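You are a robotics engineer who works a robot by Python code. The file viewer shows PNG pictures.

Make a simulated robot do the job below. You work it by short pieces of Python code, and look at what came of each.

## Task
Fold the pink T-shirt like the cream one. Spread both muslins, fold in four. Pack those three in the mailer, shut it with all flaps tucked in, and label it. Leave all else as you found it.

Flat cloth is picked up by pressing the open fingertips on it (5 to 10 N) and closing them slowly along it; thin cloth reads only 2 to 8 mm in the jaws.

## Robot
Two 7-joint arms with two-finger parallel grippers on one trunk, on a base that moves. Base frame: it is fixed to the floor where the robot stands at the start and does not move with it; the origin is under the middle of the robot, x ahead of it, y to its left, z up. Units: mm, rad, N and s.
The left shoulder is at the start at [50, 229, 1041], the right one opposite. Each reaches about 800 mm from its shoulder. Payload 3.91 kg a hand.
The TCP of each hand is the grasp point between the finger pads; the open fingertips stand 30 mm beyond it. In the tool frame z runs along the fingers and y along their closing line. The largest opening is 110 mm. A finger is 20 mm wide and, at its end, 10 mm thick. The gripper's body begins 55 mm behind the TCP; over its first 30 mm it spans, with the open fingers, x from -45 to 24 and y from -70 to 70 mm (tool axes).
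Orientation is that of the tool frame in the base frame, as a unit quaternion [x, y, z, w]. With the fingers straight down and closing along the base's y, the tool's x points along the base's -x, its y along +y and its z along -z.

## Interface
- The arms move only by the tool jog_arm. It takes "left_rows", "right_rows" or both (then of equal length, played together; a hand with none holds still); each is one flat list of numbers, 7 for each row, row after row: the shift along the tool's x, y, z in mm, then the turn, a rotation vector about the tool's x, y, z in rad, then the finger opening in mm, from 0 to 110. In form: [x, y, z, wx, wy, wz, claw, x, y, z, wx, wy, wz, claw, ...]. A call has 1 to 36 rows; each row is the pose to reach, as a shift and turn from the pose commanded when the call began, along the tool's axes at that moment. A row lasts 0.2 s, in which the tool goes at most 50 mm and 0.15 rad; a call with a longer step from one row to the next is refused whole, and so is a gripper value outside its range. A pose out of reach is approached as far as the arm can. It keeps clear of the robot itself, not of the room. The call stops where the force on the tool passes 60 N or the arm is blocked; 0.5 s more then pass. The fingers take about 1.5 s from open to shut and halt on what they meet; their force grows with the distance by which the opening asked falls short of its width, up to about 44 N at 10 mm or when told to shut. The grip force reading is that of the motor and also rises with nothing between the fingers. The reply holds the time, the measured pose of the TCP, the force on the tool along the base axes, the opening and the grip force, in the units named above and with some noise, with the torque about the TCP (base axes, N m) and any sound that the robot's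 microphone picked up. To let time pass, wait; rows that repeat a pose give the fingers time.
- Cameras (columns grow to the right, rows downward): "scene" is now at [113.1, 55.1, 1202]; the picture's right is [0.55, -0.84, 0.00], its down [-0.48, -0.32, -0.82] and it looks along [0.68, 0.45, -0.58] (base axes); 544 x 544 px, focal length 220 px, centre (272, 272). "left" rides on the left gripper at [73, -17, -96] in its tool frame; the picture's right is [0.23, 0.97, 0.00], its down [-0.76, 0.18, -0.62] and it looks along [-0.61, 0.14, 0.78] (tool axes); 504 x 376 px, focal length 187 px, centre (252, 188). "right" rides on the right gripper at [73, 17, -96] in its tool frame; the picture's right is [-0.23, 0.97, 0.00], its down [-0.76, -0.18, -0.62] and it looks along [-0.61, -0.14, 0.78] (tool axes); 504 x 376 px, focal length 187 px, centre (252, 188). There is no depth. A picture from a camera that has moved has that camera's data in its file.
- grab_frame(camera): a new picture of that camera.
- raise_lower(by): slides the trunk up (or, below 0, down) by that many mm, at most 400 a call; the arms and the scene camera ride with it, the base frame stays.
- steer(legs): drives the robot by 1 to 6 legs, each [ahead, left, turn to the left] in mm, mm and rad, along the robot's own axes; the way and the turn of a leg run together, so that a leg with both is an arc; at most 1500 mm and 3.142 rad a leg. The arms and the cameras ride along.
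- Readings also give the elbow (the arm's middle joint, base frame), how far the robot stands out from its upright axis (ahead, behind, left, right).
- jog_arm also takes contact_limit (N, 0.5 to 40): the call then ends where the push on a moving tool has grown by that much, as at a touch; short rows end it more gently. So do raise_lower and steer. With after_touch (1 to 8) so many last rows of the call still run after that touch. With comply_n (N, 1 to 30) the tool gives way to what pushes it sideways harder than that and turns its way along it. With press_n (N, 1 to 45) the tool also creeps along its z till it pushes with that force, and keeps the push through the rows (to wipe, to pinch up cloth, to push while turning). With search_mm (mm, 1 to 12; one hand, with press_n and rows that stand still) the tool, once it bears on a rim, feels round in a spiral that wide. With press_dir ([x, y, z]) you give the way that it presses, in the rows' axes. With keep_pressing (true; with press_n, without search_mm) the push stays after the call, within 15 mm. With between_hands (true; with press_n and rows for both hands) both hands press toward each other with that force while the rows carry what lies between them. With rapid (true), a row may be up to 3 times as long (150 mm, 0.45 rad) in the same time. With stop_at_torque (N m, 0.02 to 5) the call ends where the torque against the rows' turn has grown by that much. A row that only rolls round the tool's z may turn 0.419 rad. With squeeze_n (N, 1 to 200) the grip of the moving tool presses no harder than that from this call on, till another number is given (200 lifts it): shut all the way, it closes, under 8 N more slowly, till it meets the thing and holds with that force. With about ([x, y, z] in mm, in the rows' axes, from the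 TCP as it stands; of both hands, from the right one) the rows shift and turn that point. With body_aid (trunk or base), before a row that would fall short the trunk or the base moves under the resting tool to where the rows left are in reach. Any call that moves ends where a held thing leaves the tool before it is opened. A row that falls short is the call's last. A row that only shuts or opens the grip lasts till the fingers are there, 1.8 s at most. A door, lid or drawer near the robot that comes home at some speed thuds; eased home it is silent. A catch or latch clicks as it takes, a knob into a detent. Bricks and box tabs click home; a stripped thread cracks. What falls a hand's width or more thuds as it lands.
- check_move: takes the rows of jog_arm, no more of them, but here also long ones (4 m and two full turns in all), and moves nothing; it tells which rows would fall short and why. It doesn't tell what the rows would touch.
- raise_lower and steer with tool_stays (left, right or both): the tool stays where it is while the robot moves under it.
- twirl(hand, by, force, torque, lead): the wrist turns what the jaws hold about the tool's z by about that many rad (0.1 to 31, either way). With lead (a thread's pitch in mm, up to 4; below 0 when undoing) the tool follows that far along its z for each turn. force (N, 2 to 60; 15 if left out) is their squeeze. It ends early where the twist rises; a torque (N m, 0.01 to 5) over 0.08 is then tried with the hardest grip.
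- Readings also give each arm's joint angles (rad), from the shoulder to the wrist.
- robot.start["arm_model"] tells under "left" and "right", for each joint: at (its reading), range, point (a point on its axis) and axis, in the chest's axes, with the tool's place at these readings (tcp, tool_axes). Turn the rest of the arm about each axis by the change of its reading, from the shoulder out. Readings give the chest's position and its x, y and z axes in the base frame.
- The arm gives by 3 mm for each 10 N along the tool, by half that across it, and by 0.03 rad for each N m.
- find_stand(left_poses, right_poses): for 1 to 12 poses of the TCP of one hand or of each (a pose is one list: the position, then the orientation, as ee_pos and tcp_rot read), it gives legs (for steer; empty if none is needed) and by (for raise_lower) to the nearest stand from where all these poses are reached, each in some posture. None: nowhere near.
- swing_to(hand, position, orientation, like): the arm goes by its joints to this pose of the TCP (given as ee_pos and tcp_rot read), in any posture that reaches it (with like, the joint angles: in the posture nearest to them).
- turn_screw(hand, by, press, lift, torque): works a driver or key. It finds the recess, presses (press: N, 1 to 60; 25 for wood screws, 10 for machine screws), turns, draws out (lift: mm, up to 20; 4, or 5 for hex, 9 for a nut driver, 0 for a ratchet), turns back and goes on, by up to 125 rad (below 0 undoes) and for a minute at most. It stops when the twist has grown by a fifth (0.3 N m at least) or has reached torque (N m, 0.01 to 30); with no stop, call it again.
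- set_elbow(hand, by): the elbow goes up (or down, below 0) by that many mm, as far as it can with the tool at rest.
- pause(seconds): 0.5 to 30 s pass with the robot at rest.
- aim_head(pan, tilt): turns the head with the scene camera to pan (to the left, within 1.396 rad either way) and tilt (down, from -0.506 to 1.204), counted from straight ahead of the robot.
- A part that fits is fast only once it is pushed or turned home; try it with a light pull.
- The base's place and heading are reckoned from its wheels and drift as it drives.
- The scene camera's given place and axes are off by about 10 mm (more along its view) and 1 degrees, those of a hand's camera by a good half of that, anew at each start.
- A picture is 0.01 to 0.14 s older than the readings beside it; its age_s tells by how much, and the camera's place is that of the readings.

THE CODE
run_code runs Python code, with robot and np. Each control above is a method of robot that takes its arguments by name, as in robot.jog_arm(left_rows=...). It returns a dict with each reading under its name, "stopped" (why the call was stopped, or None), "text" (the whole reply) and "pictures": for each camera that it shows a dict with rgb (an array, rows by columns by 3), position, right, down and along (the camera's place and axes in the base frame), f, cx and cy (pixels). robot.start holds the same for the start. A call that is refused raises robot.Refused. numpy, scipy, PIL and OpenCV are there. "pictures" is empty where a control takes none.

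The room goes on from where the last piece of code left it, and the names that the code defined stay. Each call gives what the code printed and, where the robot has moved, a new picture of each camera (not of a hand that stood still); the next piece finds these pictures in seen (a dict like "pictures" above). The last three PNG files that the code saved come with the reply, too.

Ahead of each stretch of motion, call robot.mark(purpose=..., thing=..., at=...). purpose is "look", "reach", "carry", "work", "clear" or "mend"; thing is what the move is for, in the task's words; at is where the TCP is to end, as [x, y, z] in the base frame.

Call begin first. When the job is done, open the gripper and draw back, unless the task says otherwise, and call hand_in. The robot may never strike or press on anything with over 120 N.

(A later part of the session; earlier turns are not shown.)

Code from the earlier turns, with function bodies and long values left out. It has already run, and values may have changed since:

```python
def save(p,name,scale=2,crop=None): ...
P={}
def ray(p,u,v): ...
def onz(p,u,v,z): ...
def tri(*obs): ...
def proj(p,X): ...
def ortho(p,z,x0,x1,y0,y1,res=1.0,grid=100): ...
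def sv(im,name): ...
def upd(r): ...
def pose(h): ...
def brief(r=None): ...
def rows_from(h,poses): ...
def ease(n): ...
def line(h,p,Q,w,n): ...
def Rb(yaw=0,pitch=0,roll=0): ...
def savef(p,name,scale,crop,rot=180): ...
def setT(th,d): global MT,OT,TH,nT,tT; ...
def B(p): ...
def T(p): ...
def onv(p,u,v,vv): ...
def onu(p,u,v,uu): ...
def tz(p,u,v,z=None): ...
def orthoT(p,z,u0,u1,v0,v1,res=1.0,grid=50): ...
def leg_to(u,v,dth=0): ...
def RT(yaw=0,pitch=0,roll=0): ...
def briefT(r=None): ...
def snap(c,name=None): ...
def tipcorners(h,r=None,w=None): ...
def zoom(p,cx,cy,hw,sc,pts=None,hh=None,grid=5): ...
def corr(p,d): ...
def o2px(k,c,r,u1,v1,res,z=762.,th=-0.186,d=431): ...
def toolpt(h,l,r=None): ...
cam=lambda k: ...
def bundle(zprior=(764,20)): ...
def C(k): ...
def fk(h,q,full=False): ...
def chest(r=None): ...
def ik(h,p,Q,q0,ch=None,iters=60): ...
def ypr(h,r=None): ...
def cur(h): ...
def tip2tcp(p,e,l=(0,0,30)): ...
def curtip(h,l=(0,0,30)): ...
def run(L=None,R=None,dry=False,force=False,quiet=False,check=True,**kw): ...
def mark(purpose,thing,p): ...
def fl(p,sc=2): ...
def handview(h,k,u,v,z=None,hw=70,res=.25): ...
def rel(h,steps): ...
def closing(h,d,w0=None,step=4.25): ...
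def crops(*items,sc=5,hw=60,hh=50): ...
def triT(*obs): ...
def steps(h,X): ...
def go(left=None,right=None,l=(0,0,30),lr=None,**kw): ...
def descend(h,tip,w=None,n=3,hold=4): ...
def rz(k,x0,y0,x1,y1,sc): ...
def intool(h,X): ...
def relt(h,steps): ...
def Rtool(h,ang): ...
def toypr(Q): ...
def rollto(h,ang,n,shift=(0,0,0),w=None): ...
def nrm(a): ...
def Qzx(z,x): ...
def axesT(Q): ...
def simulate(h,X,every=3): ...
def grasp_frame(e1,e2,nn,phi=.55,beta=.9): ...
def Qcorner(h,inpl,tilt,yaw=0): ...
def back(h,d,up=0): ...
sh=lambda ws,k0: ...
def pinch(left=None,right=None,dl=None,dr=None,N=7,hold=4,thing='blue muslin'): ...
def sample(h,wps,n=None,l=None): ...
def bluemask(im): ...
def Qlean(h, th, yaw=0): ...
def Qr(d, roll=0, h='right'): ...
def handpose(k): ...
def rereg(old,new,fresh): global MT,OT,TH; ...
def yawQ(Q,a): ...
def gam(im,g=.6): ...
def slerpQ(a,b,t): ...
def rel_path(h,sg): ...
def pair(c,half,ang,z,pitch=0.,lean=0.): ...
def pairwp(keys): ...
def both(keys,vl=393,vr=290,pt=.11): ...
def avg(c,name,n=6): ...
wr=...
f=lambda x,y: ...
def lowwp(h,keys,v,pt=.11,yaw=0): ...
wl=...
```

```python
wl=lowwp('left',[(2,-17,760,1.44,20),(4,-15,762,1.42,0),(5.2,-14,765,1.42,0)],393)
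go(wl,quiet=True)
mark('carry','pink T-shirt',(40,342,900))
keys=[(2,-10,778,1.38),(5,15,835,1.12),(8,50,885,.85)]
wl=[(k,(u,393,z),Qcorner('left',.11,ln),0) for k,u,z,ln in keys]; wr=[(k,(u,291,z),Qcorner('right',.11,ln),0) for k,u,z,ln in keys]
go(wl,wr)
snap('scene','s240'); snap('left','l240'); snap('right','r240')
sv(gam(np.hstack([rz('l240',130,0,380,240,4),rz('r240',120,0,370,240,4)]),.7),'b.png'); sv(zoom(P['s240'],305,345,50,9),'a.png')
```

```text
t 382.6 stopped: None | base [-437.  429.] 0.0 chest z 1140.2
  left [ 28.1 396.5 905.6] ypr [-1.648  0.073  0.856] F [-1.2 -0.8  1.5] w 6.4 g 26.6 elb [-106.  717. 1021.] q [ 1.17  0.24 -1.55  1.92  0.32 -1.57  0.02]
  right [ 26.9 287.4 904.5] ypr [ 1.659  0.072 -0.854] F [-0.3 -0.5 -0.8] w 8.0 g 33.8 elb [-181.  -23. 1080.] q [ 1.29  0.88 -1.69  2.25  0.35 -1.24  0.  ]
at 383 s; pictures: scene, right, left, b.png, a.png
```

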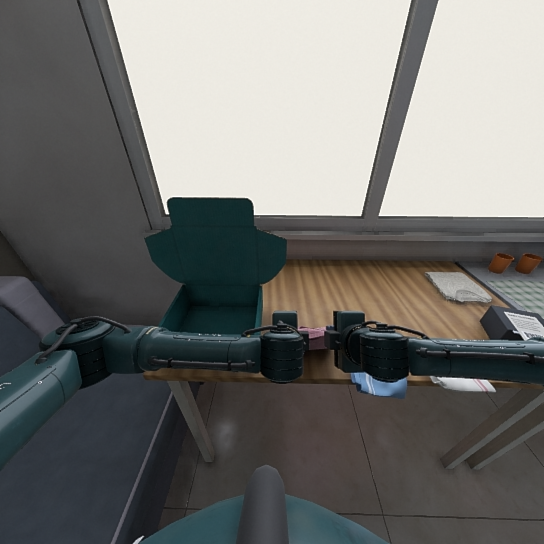

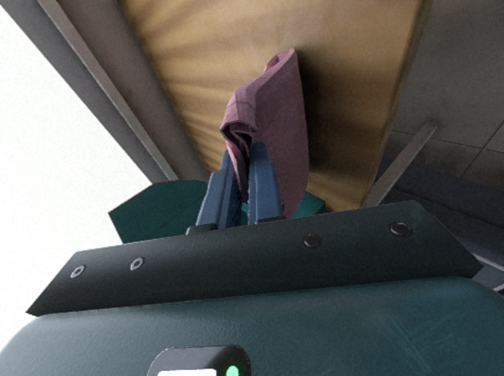

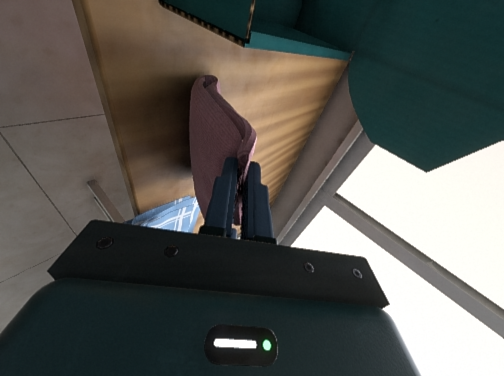

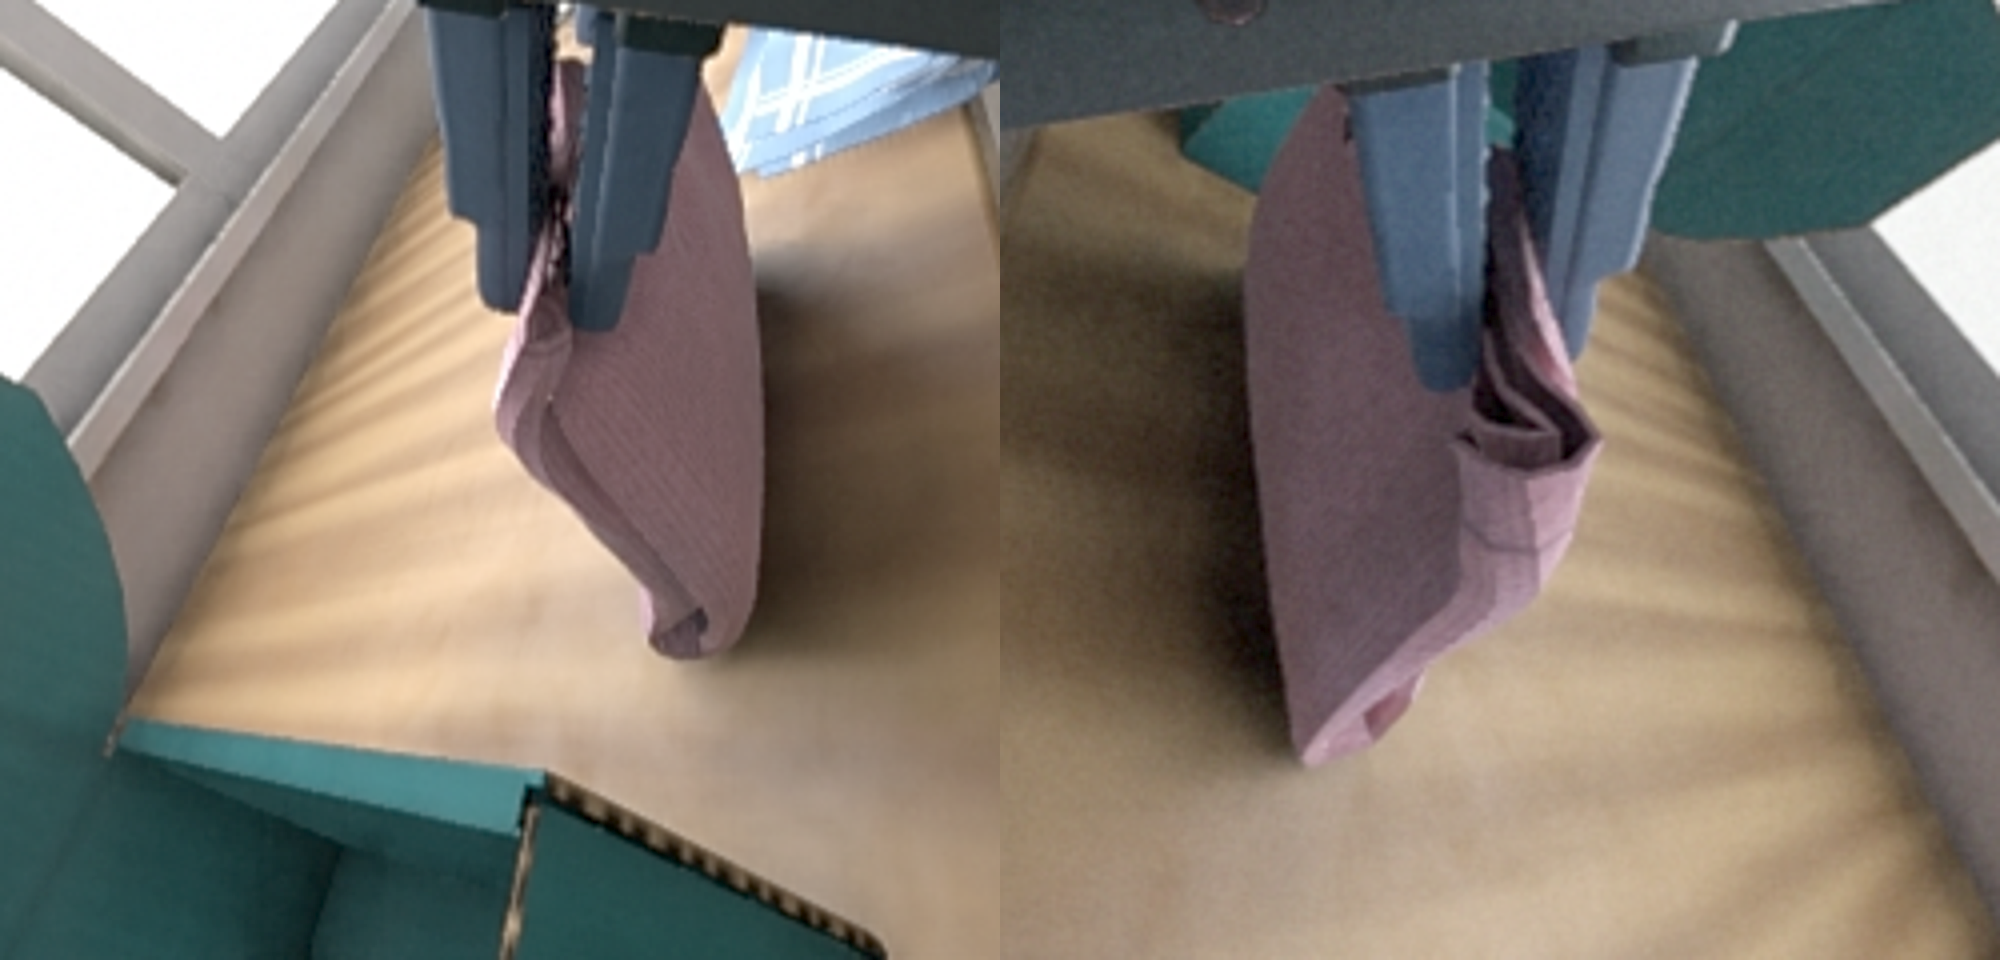

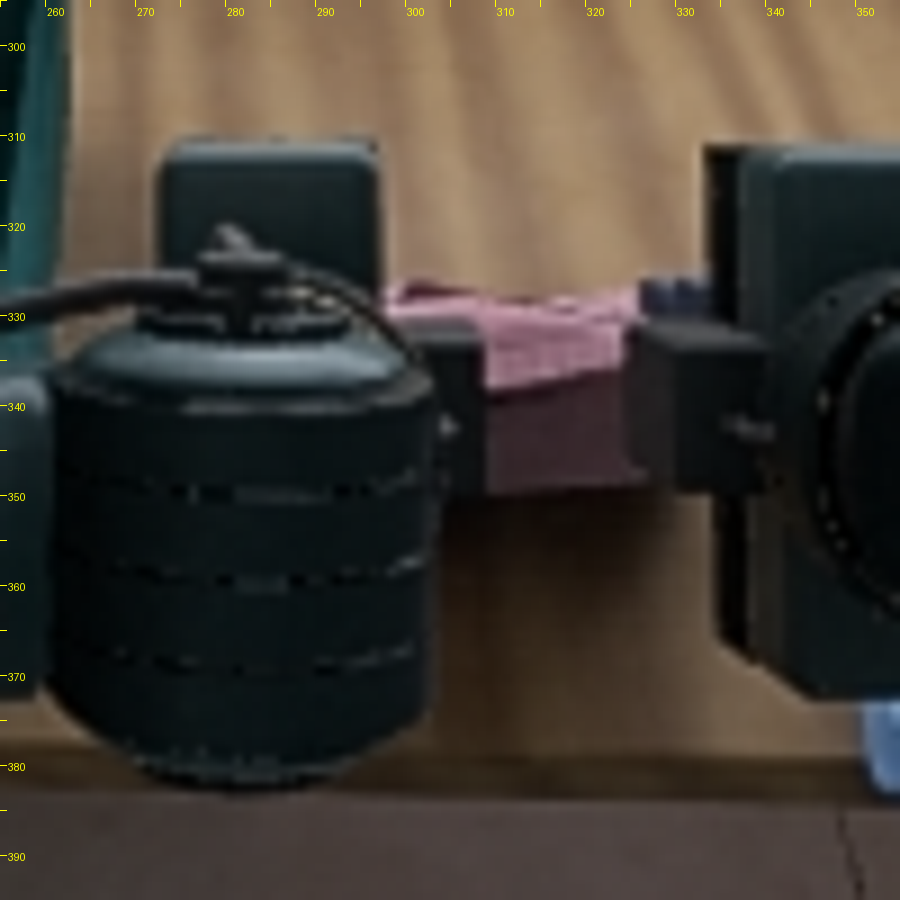

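```python
sv(gam(zoom(P['s238'],215,280,85,6),.55),'a.png')
sv(gam(orthoT(C('s238'),858,20,320,420,780,.4,20),.55),'b.png')
sv(gam(orthoT(C('l240'),858,20,320,420,600,.4,20),.7),'c.png')
```

```text
at 383 s; pictures: a.png, b.png, c.png
```

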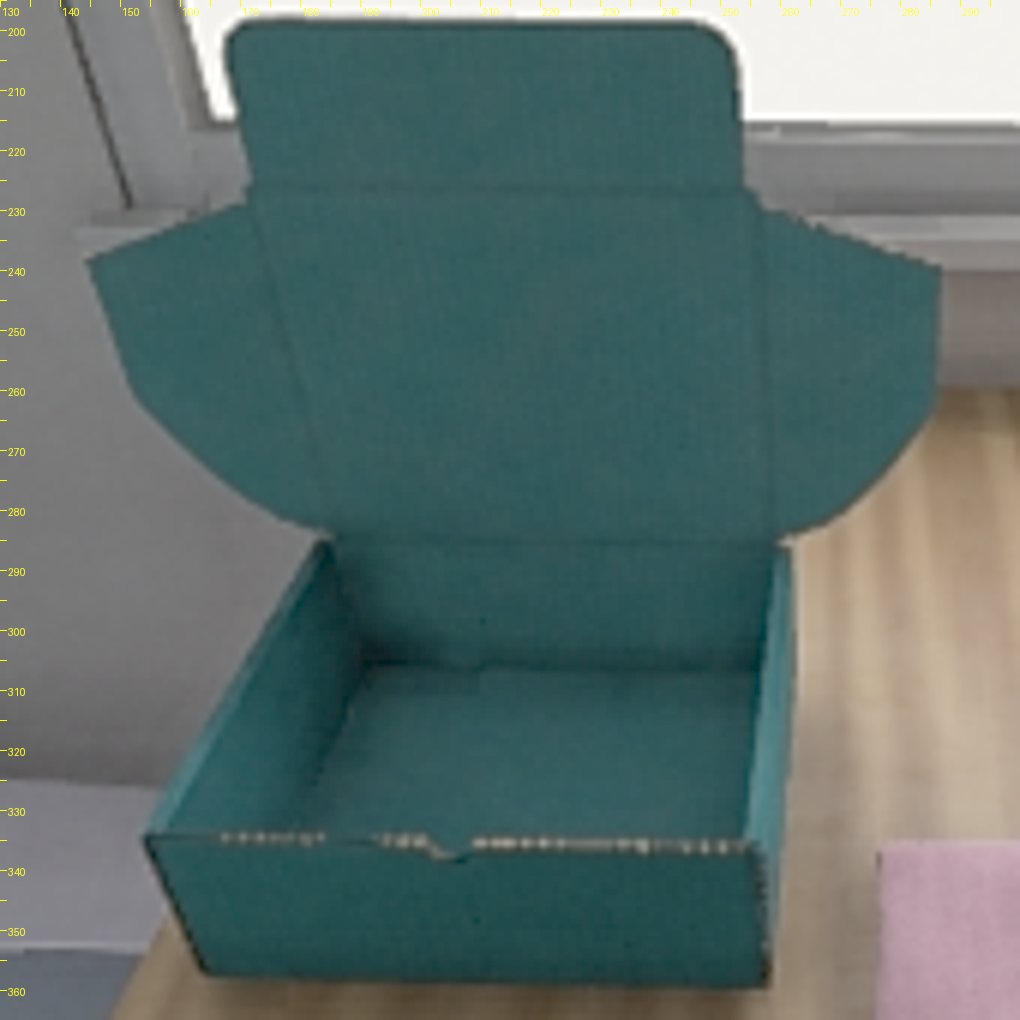

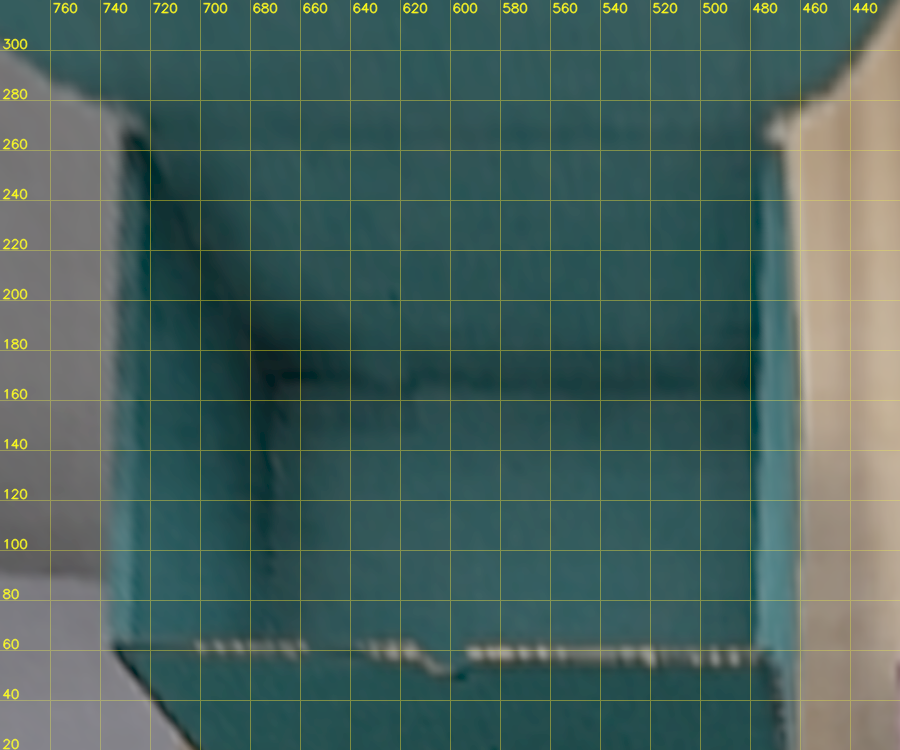

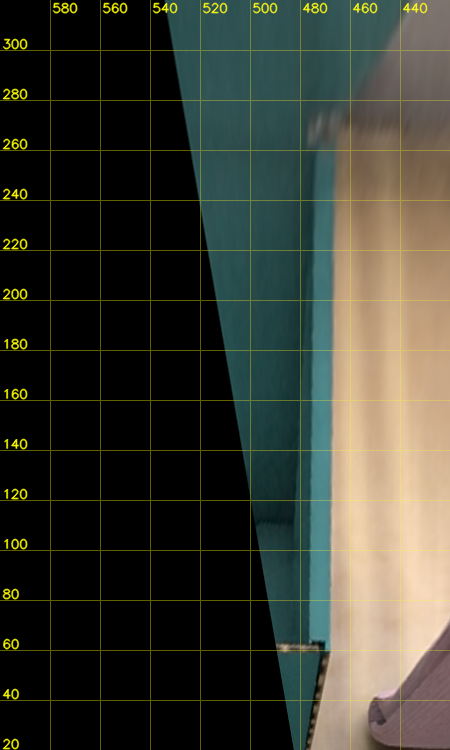

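```python
def two(keys,half=51,pt=.11):
    return [(k,(u,v+half,z),Qcorner('left',pt,ln),w) for k,u,v,z,ln,w in keys],[(k,(u,v-half,z),Qcorner('right',pt,ln),w) for k,u,v,z,ln,w in keys]
mark('carry','pink T-shirt',(160,606,1065))
go(*two([(3,62,348,965,.78,0),(6,62,400,1040,.75,0),(9,66,500,1050,.75,0),(12,72,580,1045,.75,0)]))
upd(robot.steer(legs=[leg_to(-330,452)]))
briefT()
snap('scene','s241'); snap('left','l241'); snap('right','r241')
sv(gam(np.hstack([orthoT(C('l241'),858,20,320,560,780,.4,20),orthoT(C('r241'),858,20,320,420,640,.4,20)]),.7),'b.png'); sv(gam(zoom(P['s241'],200,300,110,4),.6),'a.png')
```

```text
t 386.0 stopped: None | base [-437.  429.] 0.0 chest z 1141.1
  left [  52.9  635.  1066.2] ypr [-1.649  0.081  0.743] F [-0.9 -0.8  1.1] w 6.3 g 27.1 elb [-202.  907. 1098.] q [ 1.29  0.96 -1.    2.17  1.01 -1.49 -0.54]
  right [  52.3  526.5 1066. ] ypr [ 1.644  0.077 -0.758] F [-0.3 -0.3 -1. ] w 7.9 g 32.7 elb [ -78.  206. 1182.] q [ 1.7   0.06 -1.5   1.68  0.95 -1.55  0.  ]
t 387.5 stopped: None | base [-331.  453.] -0.002 chest z 1141.5
  left [ 158.9  657.6 1065.7] ypr [-1.65   0.08   0.746] F [-0.8 -0.4  1.3] w 6.4 g 26.7 elb [ -96.  929. 1098.] q [ 1.28  0.96 -1.    2.17  1.   -1.49 -0.54]
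  right [ 159.3  549.2 1066. ] ypr [ 1.644  0.079 -0.759] F [-0.7 -0.1 -0.8] w 7.9 g 32.5 elb [  27.  228. 1182.] q [ 1.7   0.06 -1.5   1.68  0.95 -1.55  0.  ]
at 388 s; pictures: scene, right, left, b.png, a.png
```

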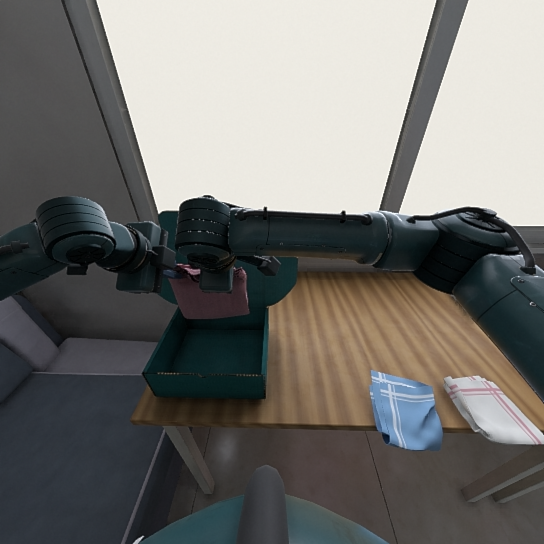

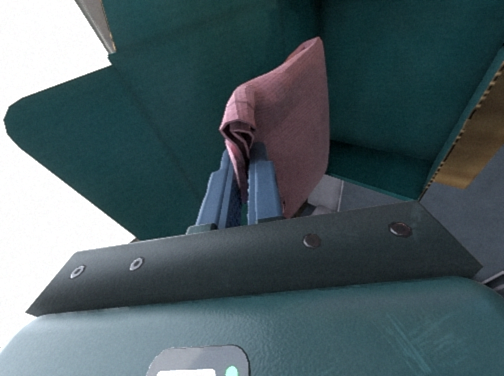

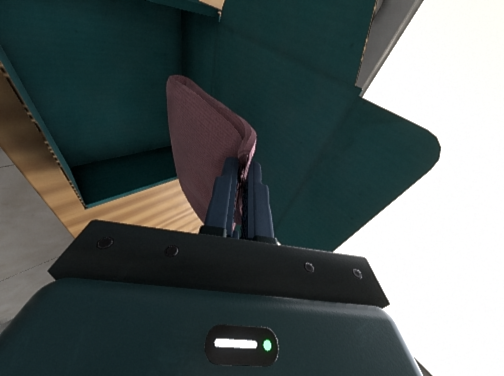

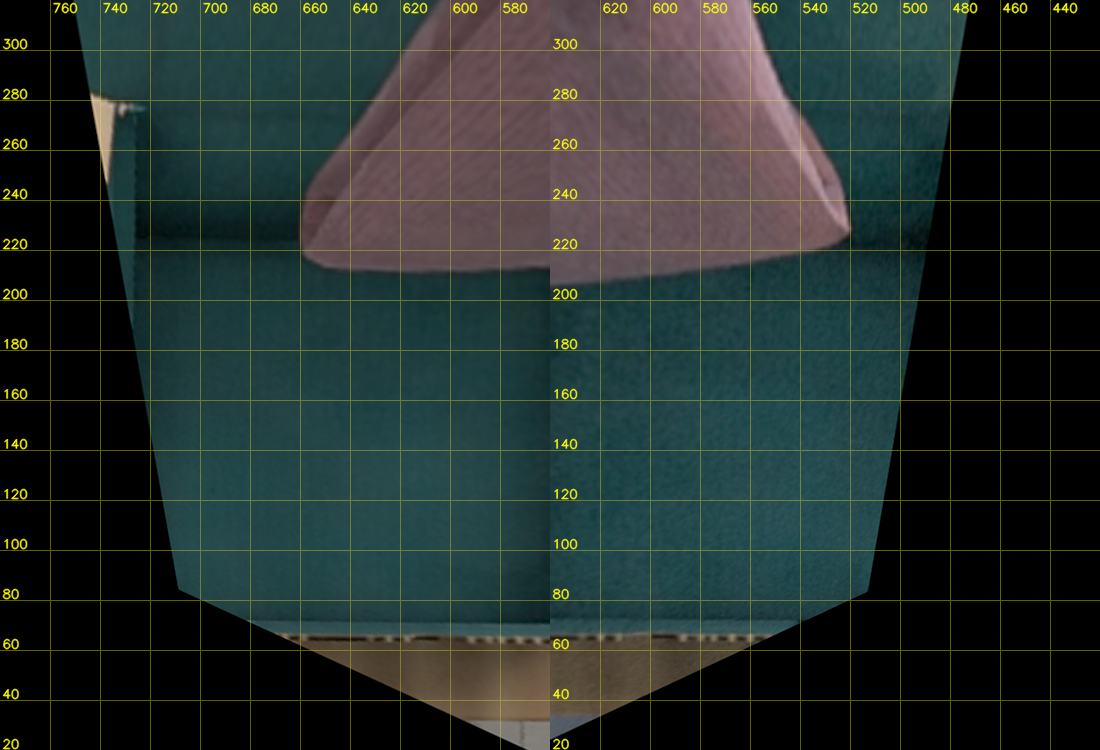

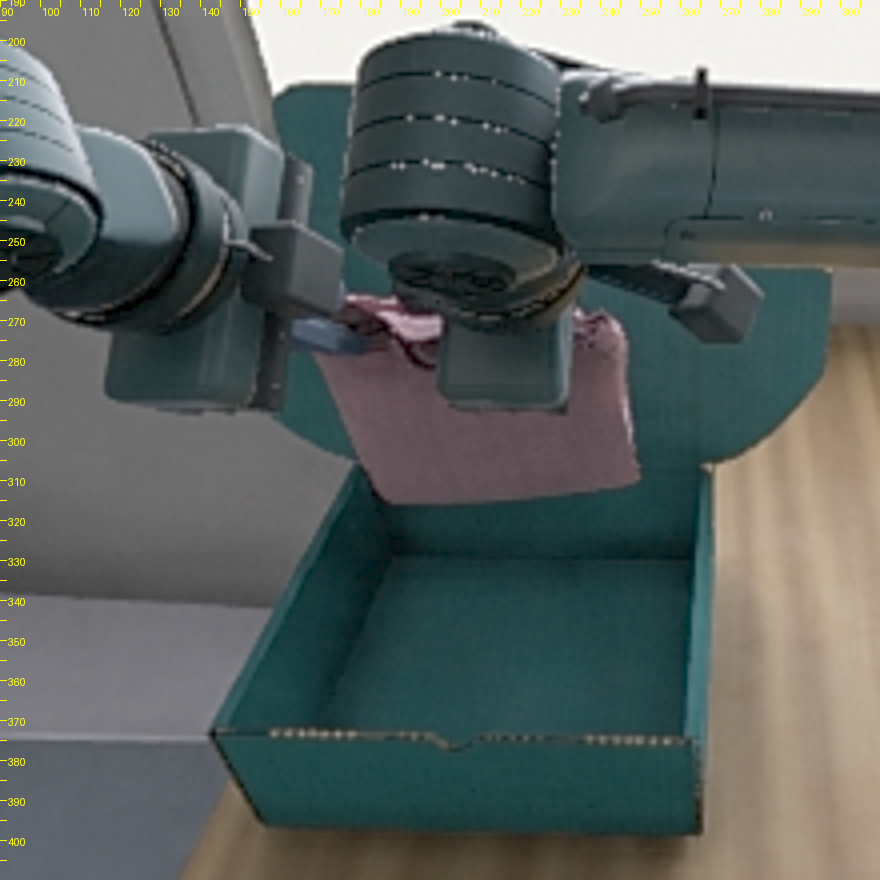

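```python
keys=[(3,215,606,985,.75,0),(6,232,606,922,.75,0),(8,222,606,895,.68,0),(11,188,606,853,.5,0),(14,150,606,815,.25,0),(17,122,606,792,.06,0)]
wl,wr=two(keys)
X=sample('left',wl,l=(0,0,30)); print([tuple(T(p+Q.apply([24,-70,-55]))[[0,2]].round().astype(int).tolist()) for p,Q,w in X]); print(max(T(p+Q.apply([0,70,-55]))[0] for p,Q,w in X),max(T(p+Q.apply([0,70,-100]))[0] for p,Q,w in X))
mark('carry','pink T-shirt',(120,606,822))
go(wl,wr)
snap('scene','s242'); snap('left','l242'); snap('right','r242')
sv(gam(np.hstack([fl(P['l242'],2),fl(P['r242'],2)]),.7),'b.png'); sv(gam(zoom(P['s242'],205,340,80,6),.6),'a.png')
```

```text
[(80, 1046), (95, 1022), (108, 997), (116, 975), (122, 953), (125, 934), (122, 923), (116, 915), (108, 906), (98, 898), (87, 891), (78, 886), (69, 881), (62, 877), (55, 874), (50, 871), (47, 870)]
225.62910564021652 195.27598277911548
t 391.8 stopped: None | base [-331.  456.] 0.005 chest z 1141.4
  left [121.1 660.  821.4] ypr [-1.576  0.109  0.059] F [ 0.   0.  -0.1] w 6.3 g 26.5 elb [ -94.  901. 1021.] q [ 0.97  0.83 -1.21  1.79  1.19 -1.44 -0.69]
  right [119.9 552.  821.9] ypr [ 1.577  0.108 -0.065] F [-0.2  0.1 -0.3] w 7.7 g 31.5 elb [  15.  247. 1046.] q [ 1.26 -0.   -1.59  1.29  1.24 -1.35 -0.25]
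at 392 s; pictures: scene, right, left, a.png
```

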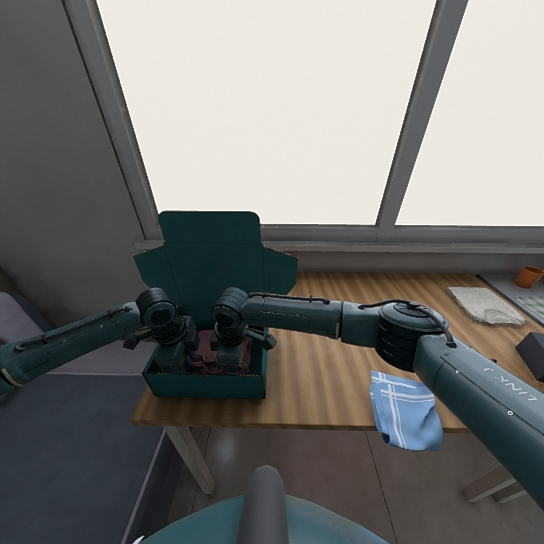

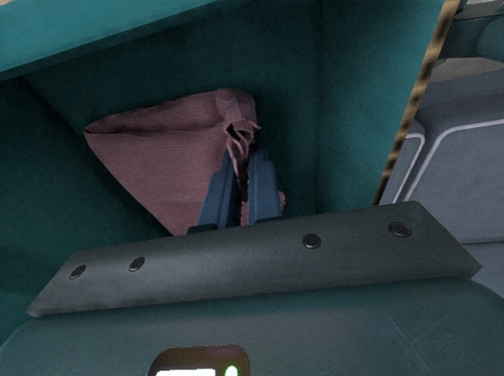

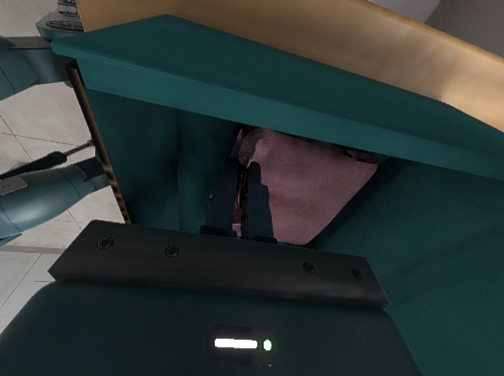

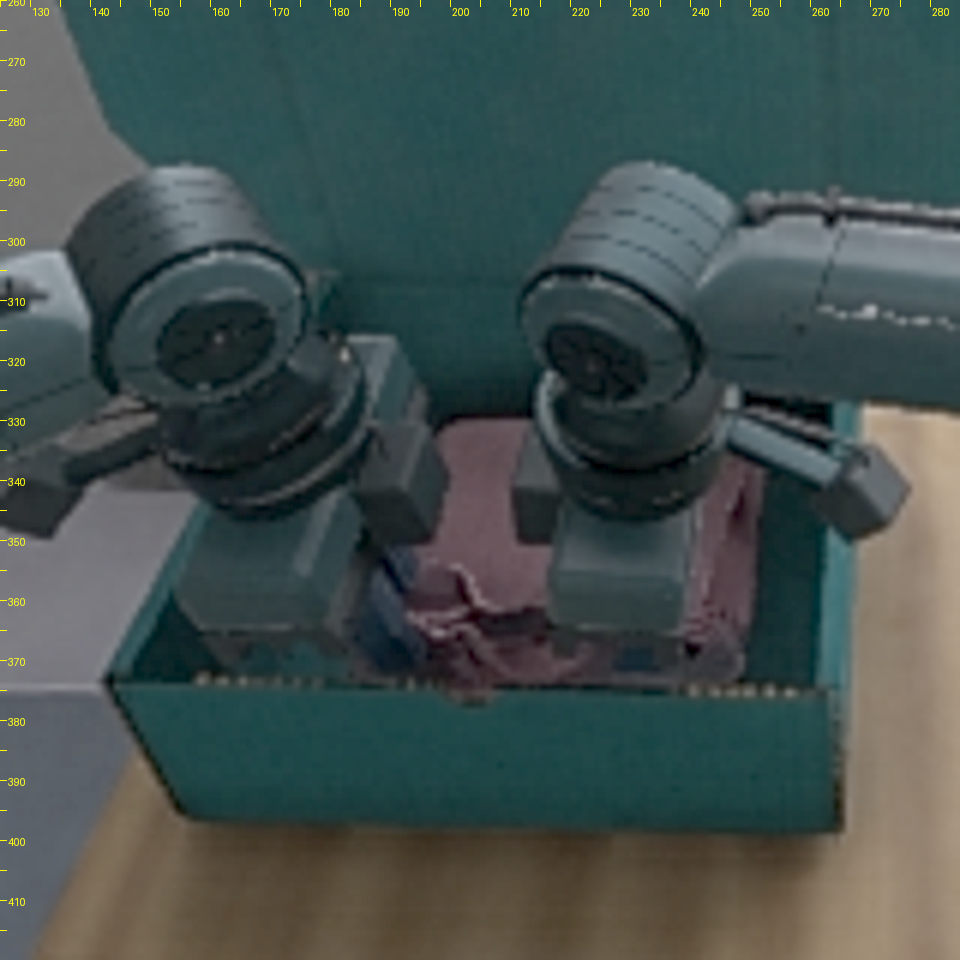

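```python
sv(gam(np.hstack([orthoT(C('l242'),770,40,300,560,760,.33,20),orthoT(C('r242'),770,40,300,460,660,.33,20)]),.55),'b.png')
print(tz(C('r242'),84,131,772).round(),tz(C('l242'),378,165,770).round(), tz(C('r242'),321,100,761).round(),tz(C('l242'),178,150,761).round(),tz(C('r242'),22,78,761).round(), tz(C('r242'),410,115,858).round(),tz(C('l242'),100,150,858).round())
sv(gam(np.hstack([rz('l242',190,110,290,240,7),rz('r242',200,80,300,210,7)]),.5),'a.png')
```

```text
[248. 519. 772.] [256. 671. 770.] [ 63. 537. 761.] [ 66. 642. 761.] [269. 478. 761.] [ 64. 504. 858.] [ 68. 709. 858.]
at 392 s; pictures: b.png, a.png
```

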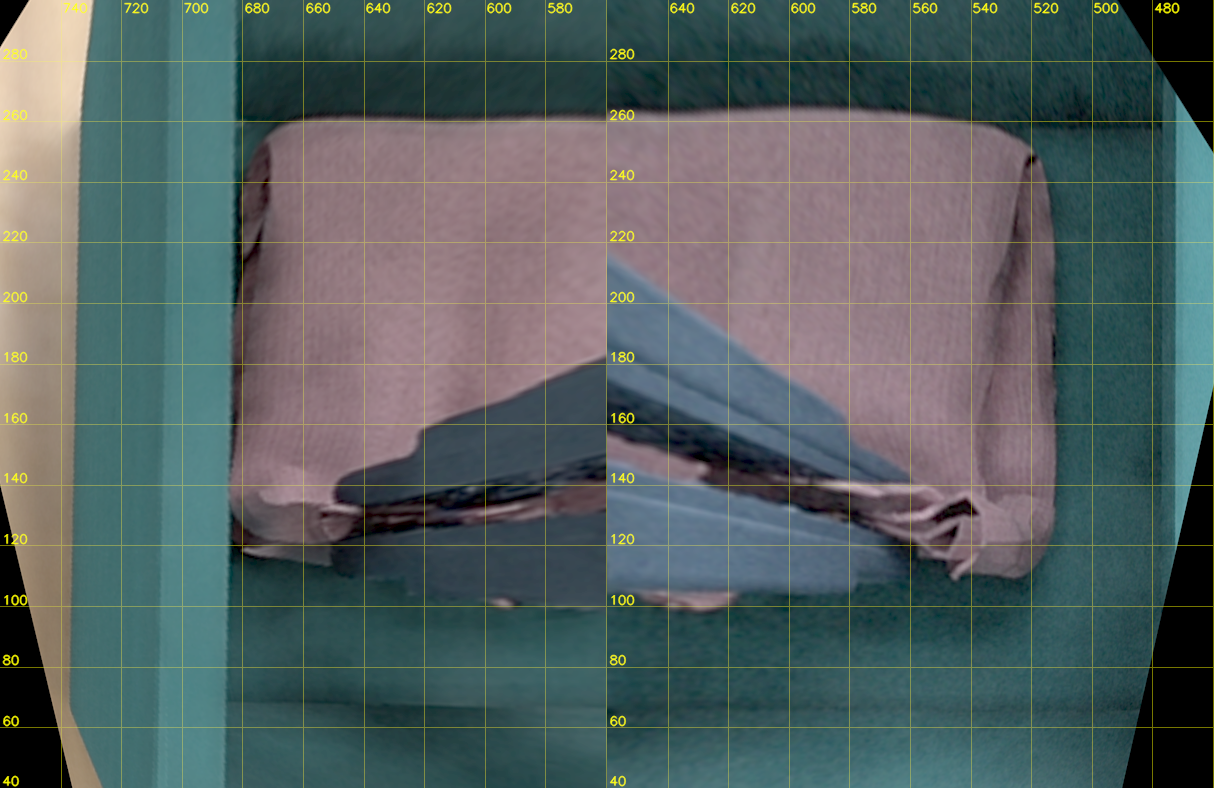

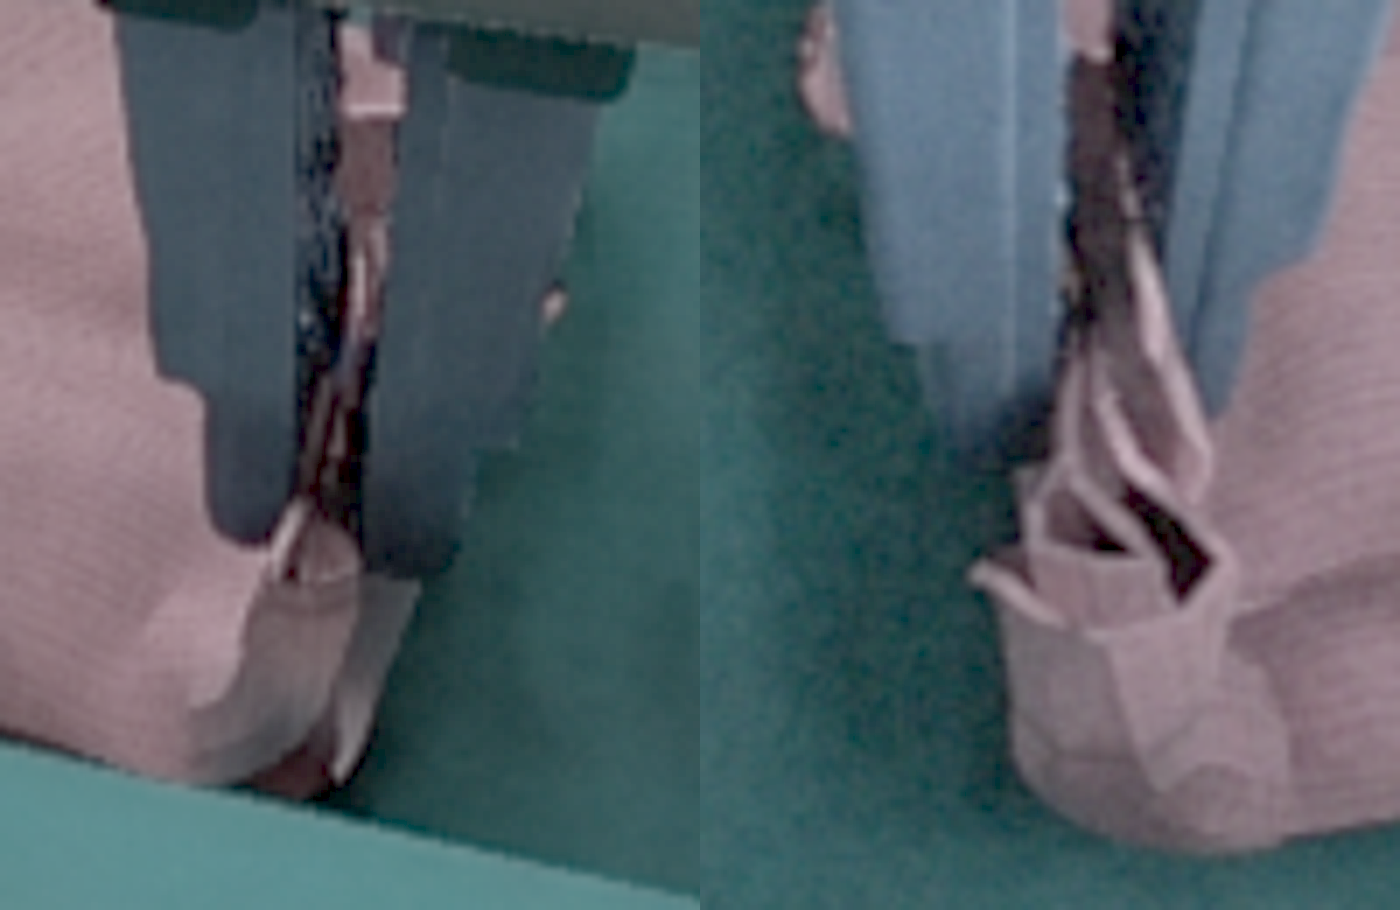

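```python
mark('clear','pink T-shirt',(110,606,930))
keys=[(2,108,606,791,.05,0),(3,105,606,790,.04,8),(5,105,606,791,.02,34),(7,104,606,812,0,34),(10,104,606,868,0,34),(12,100,606,900,.05,34)]
go(*two(keys))
snap('scene','s243'); snap('left','l243'); snap('right','r243')
sv(gam(np.hstack([orthoT(C('l243'),772,40,300,540,740,.33,20),orthoT(C('r243'),772,40,300,460,660,.33,20)]),.6),'b.png')
sv(gam(np.hstack([fl(P['l243'],2)[250:,200:900],fl(P['r243'],2)[250:,200:900]]),.6),'a.png')
```

```text
t 394.8 stopped: None | base [-331.  456.] 0.005 chest z 1142.0
  left [ 97.9 660.5 929.7] ypr [-1.572  0.11   0.053] F [-0.1 -0.2  0.1] w 33.9 g 0.0 elb [ -91.  917. 1064.] q [ 1.14  0.91 -1.12  1.97  1.39 -1.64 -0.58]
  right [ 99.9 550.2 930.2] ypr [ 1.578  0.11  -0.046] F [-0.2 -0.2 -0.1] w 34.0 g 0.1 elb [  27.  237. 1097.] q [ 1.42  0.03 -1.46  1.46  1.38 -1.54 -0.16]
at 395 s; pictures: scene, right, left, b.png, a.png
```

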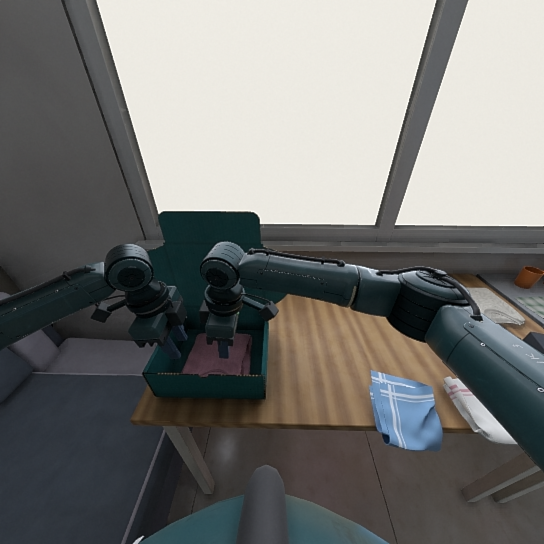

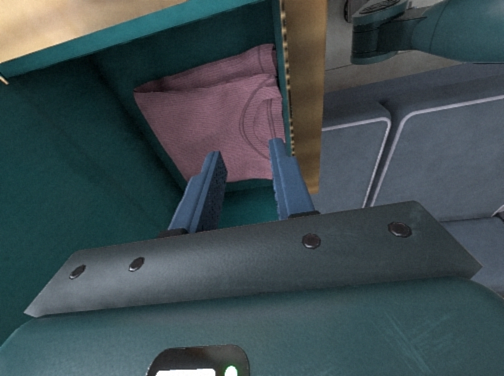

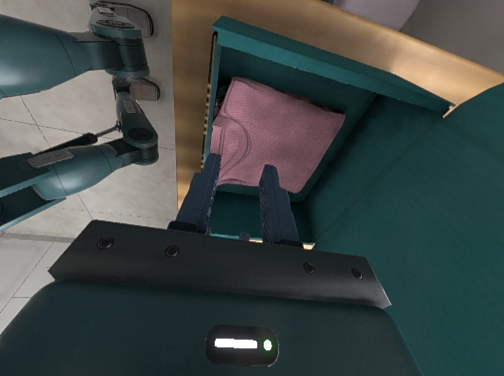

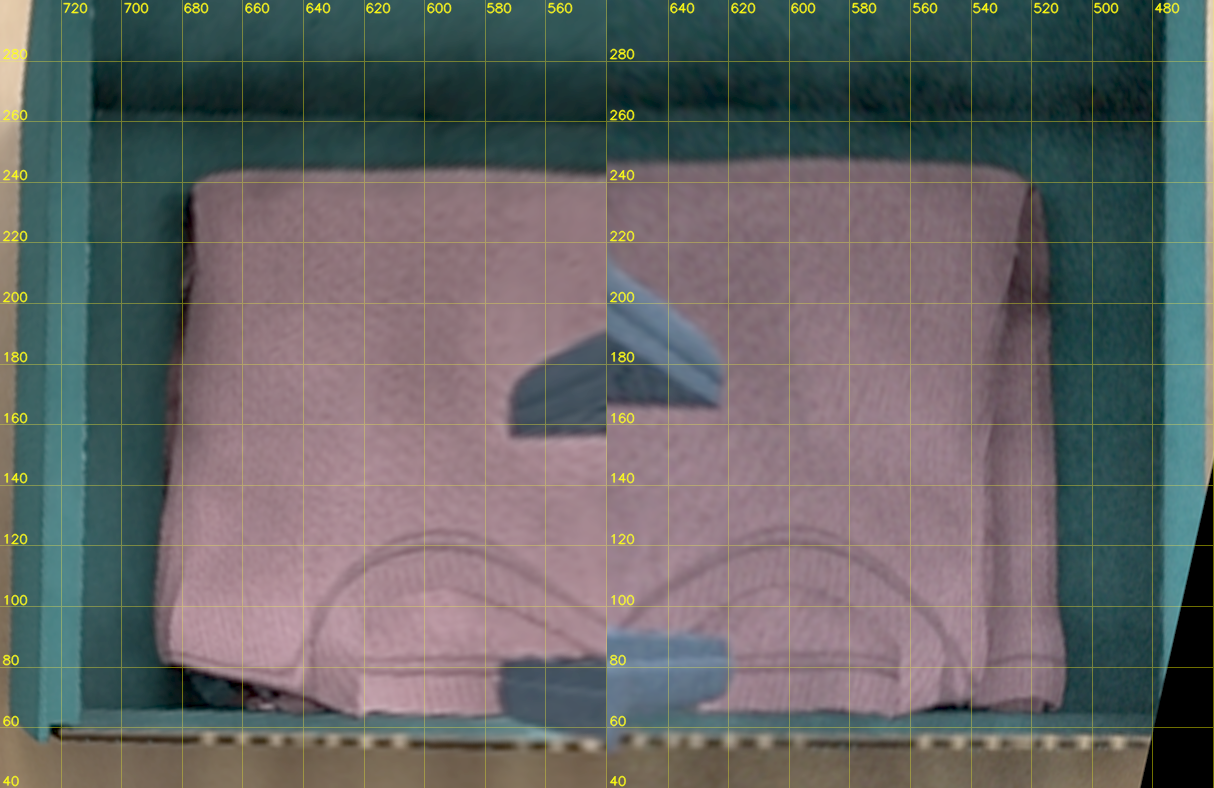

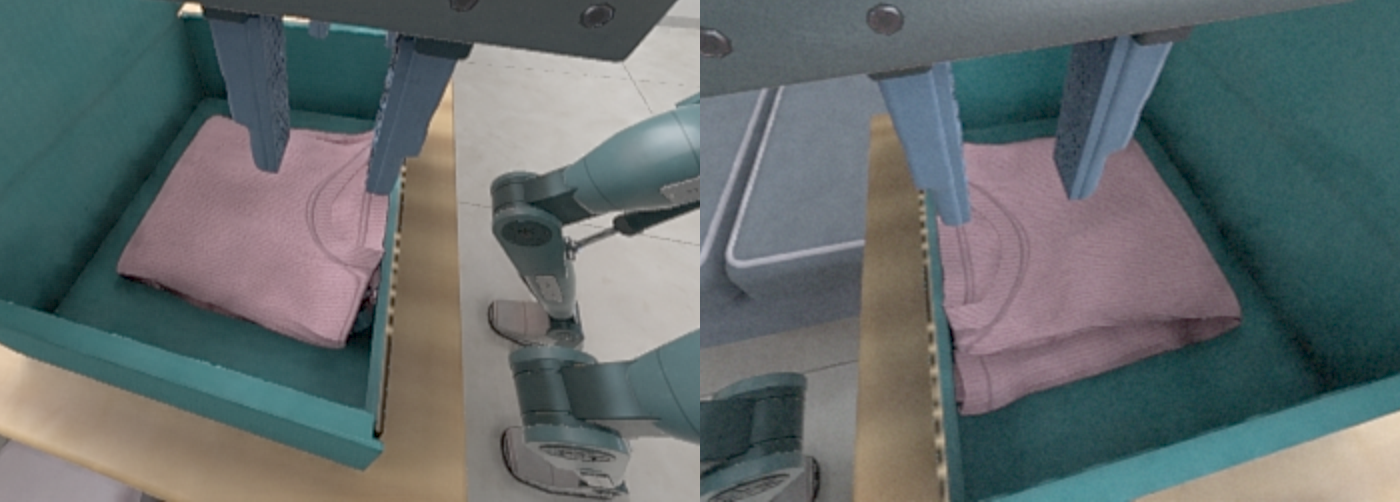

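```python
avg('left','l244',4); avg('right','r244',4)
sv(np.hstack([gam(zoom(P['l244'],232,135,35,10,hh=55),.5),gam(zoom(P['r244'],265,105,35,10,hh=55),.5)]),'a.png')
for z in (772,782,792,802):
    a=orthoT(C('l244'),z,50,140,530,690,.4,20); b=orthoT(C('r244'),z,50,140,530,690,.4,20)
    row=np.hstack([gam(a,.5),gam(b,.5)]); out=row if z==772 else np.vstack([out,row])
sv(out,'b.png')
```

```text
at 395 s; pictures: a.png, b.png
```

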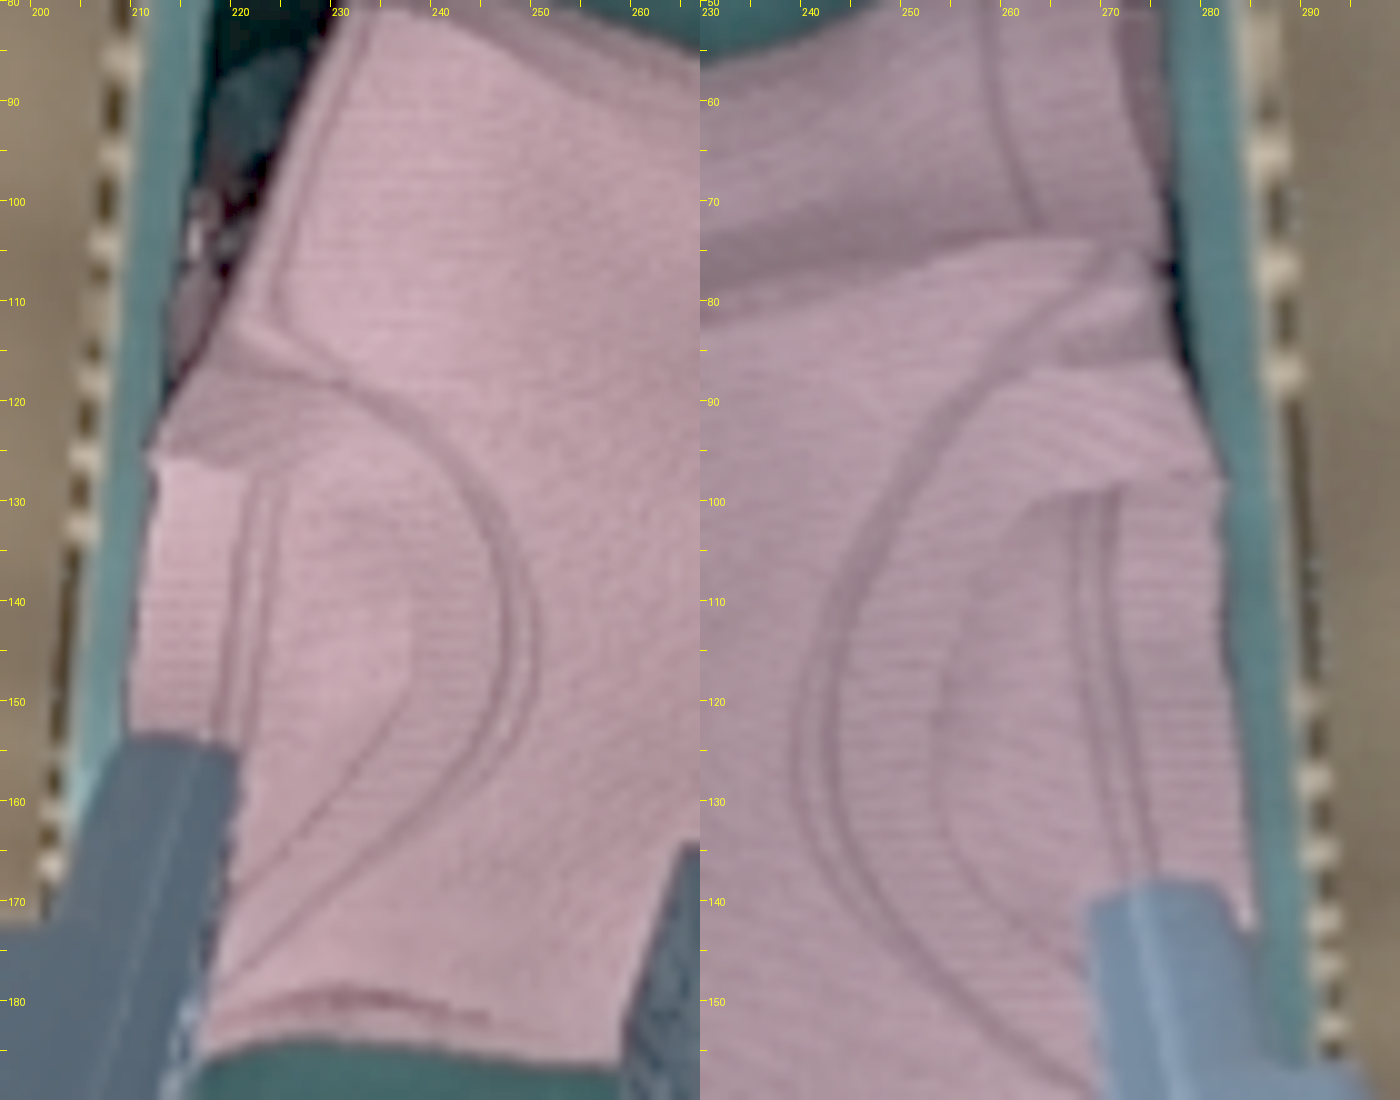

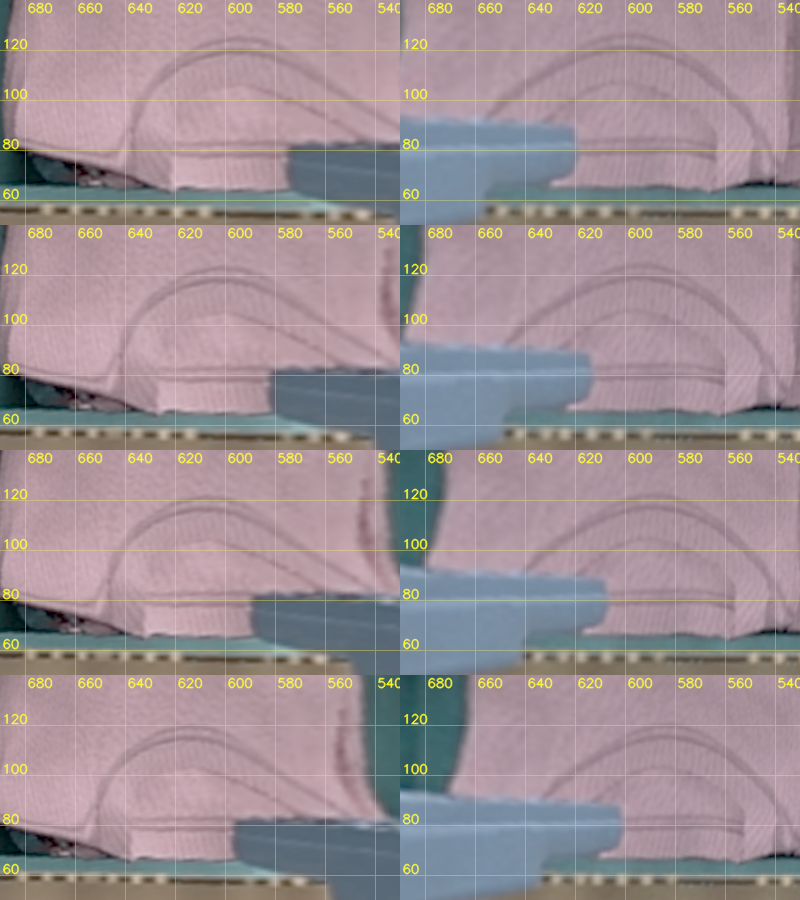

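```python
Qw=Qcorner('right',0,1.35,-.12)
wr=[(4,(75,420,915),Qcorner('right',.1,.2),40),(9,(10,215,885),Qcorner('right',.05,.55),48),(13,(-52,50,820),Qcorner('right',0,.95,-.1),52),(17,(-62,-36,773),Qw,52)]
wl=[(4,(125,645,890),Qcorner('left',.05,0),50),(9,(158,602,845),Qcorner('left',0,0),66),(14,(160,600,774),Qcorner('left',0,0),66),(17,(160,600,772),Qcorner('left',0,0),66)]
simulate('right',sample('right',wr,l=(0,0,30)),every=4)
mark('reach','pink T-shirt',(160,600,802))
go(wl,wr)
r=run(rel('left',[((0,0,0),66)]*5),None,press_n=3)
print(curtip('left'))
snap('scene','s245'); snap('left','l245'); snap('right','r245')
sv(gam(np.hstack([fl(P['l245'],2)[150:,100:900],fl(P['r245'],2)[150:,100:900]]),.7),'a.png')
```

```text
r 4 tcp [ 69. 417. 944.] err 0 0.0 q [ 1.44  0.48 -1.47  2.03  1.28 -1.55 -0.05] elb [   2.  100. 1106.] wr [  32.  398. 1130.]
r 8 tcp [ 11. 255. 921.] err 34 0.06 q [ 1.17  1.08 -1.37  2.41  0.95 -1.44 -0.26] elb [-128.  -39. 1082.] wr [ -32.  246. 1087.]
r 12 tcp [-65.  86. 856.] err 30 0.04 q [ 0.28  1.83 -1.46  2.41 -0.74 -0.77  0.67] elb [-294.  -79. 1200.] wr [-200.   70.  957.]
r 16 tcp [-90. -24. 786.] err 0 0.0 q [ 0.23  1.58 -1.77  1.92 -1.36 -1.34  1.22] elb [-279.  -85. 1124.] wr [-272.   -3.  835.]
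r 17 tcp [-91. -32. 780.] err 0 0.0 q [ 0.22  1.54 -1.78  1.85 -1.38 -1.39  1.25] elb [-277.  -84. 1113.] wr [-275.  -10.  821.]
right hand would fall short: row 9, 10, 11, 12, 13, 14, 15, 16, 17, 18, 19 (row 9: joint 4 at its end (1 is at the shoulder); short by 25.0 mm and 0.035 rad; another posture of the arm reaches the last pose; with body_aid the robot looks for a place from which the rows are in reach)
t 396.5 stopped: None | base [-331.  456.] 0.005 chest z 1142.0
  left [ 97.8 659.5 921.8] ypr [-1.572  0.11   0.053] F [-0.5 -0.1  0.3] w 65.9 g 0.2 elb [ -92.  917. 1061.] q [ 1.13  0.9  -1.13  1.97  1.37 -1.63 -0.58]
  right [ 99.8 550.5 930. ] ypr [ 1.578  0.11  -0.043] F [-0.2 -0.4 -0.4] w 34.0 g 0.0 elb [  27.  237. 1097.] q [ 1.42  0.03 -1.46  1.46  1.38 -1.54 -0.16]
[ 99.36996662 656.20758224 892.02206733]
at 397 s; pictures: scene, left, a.png
```

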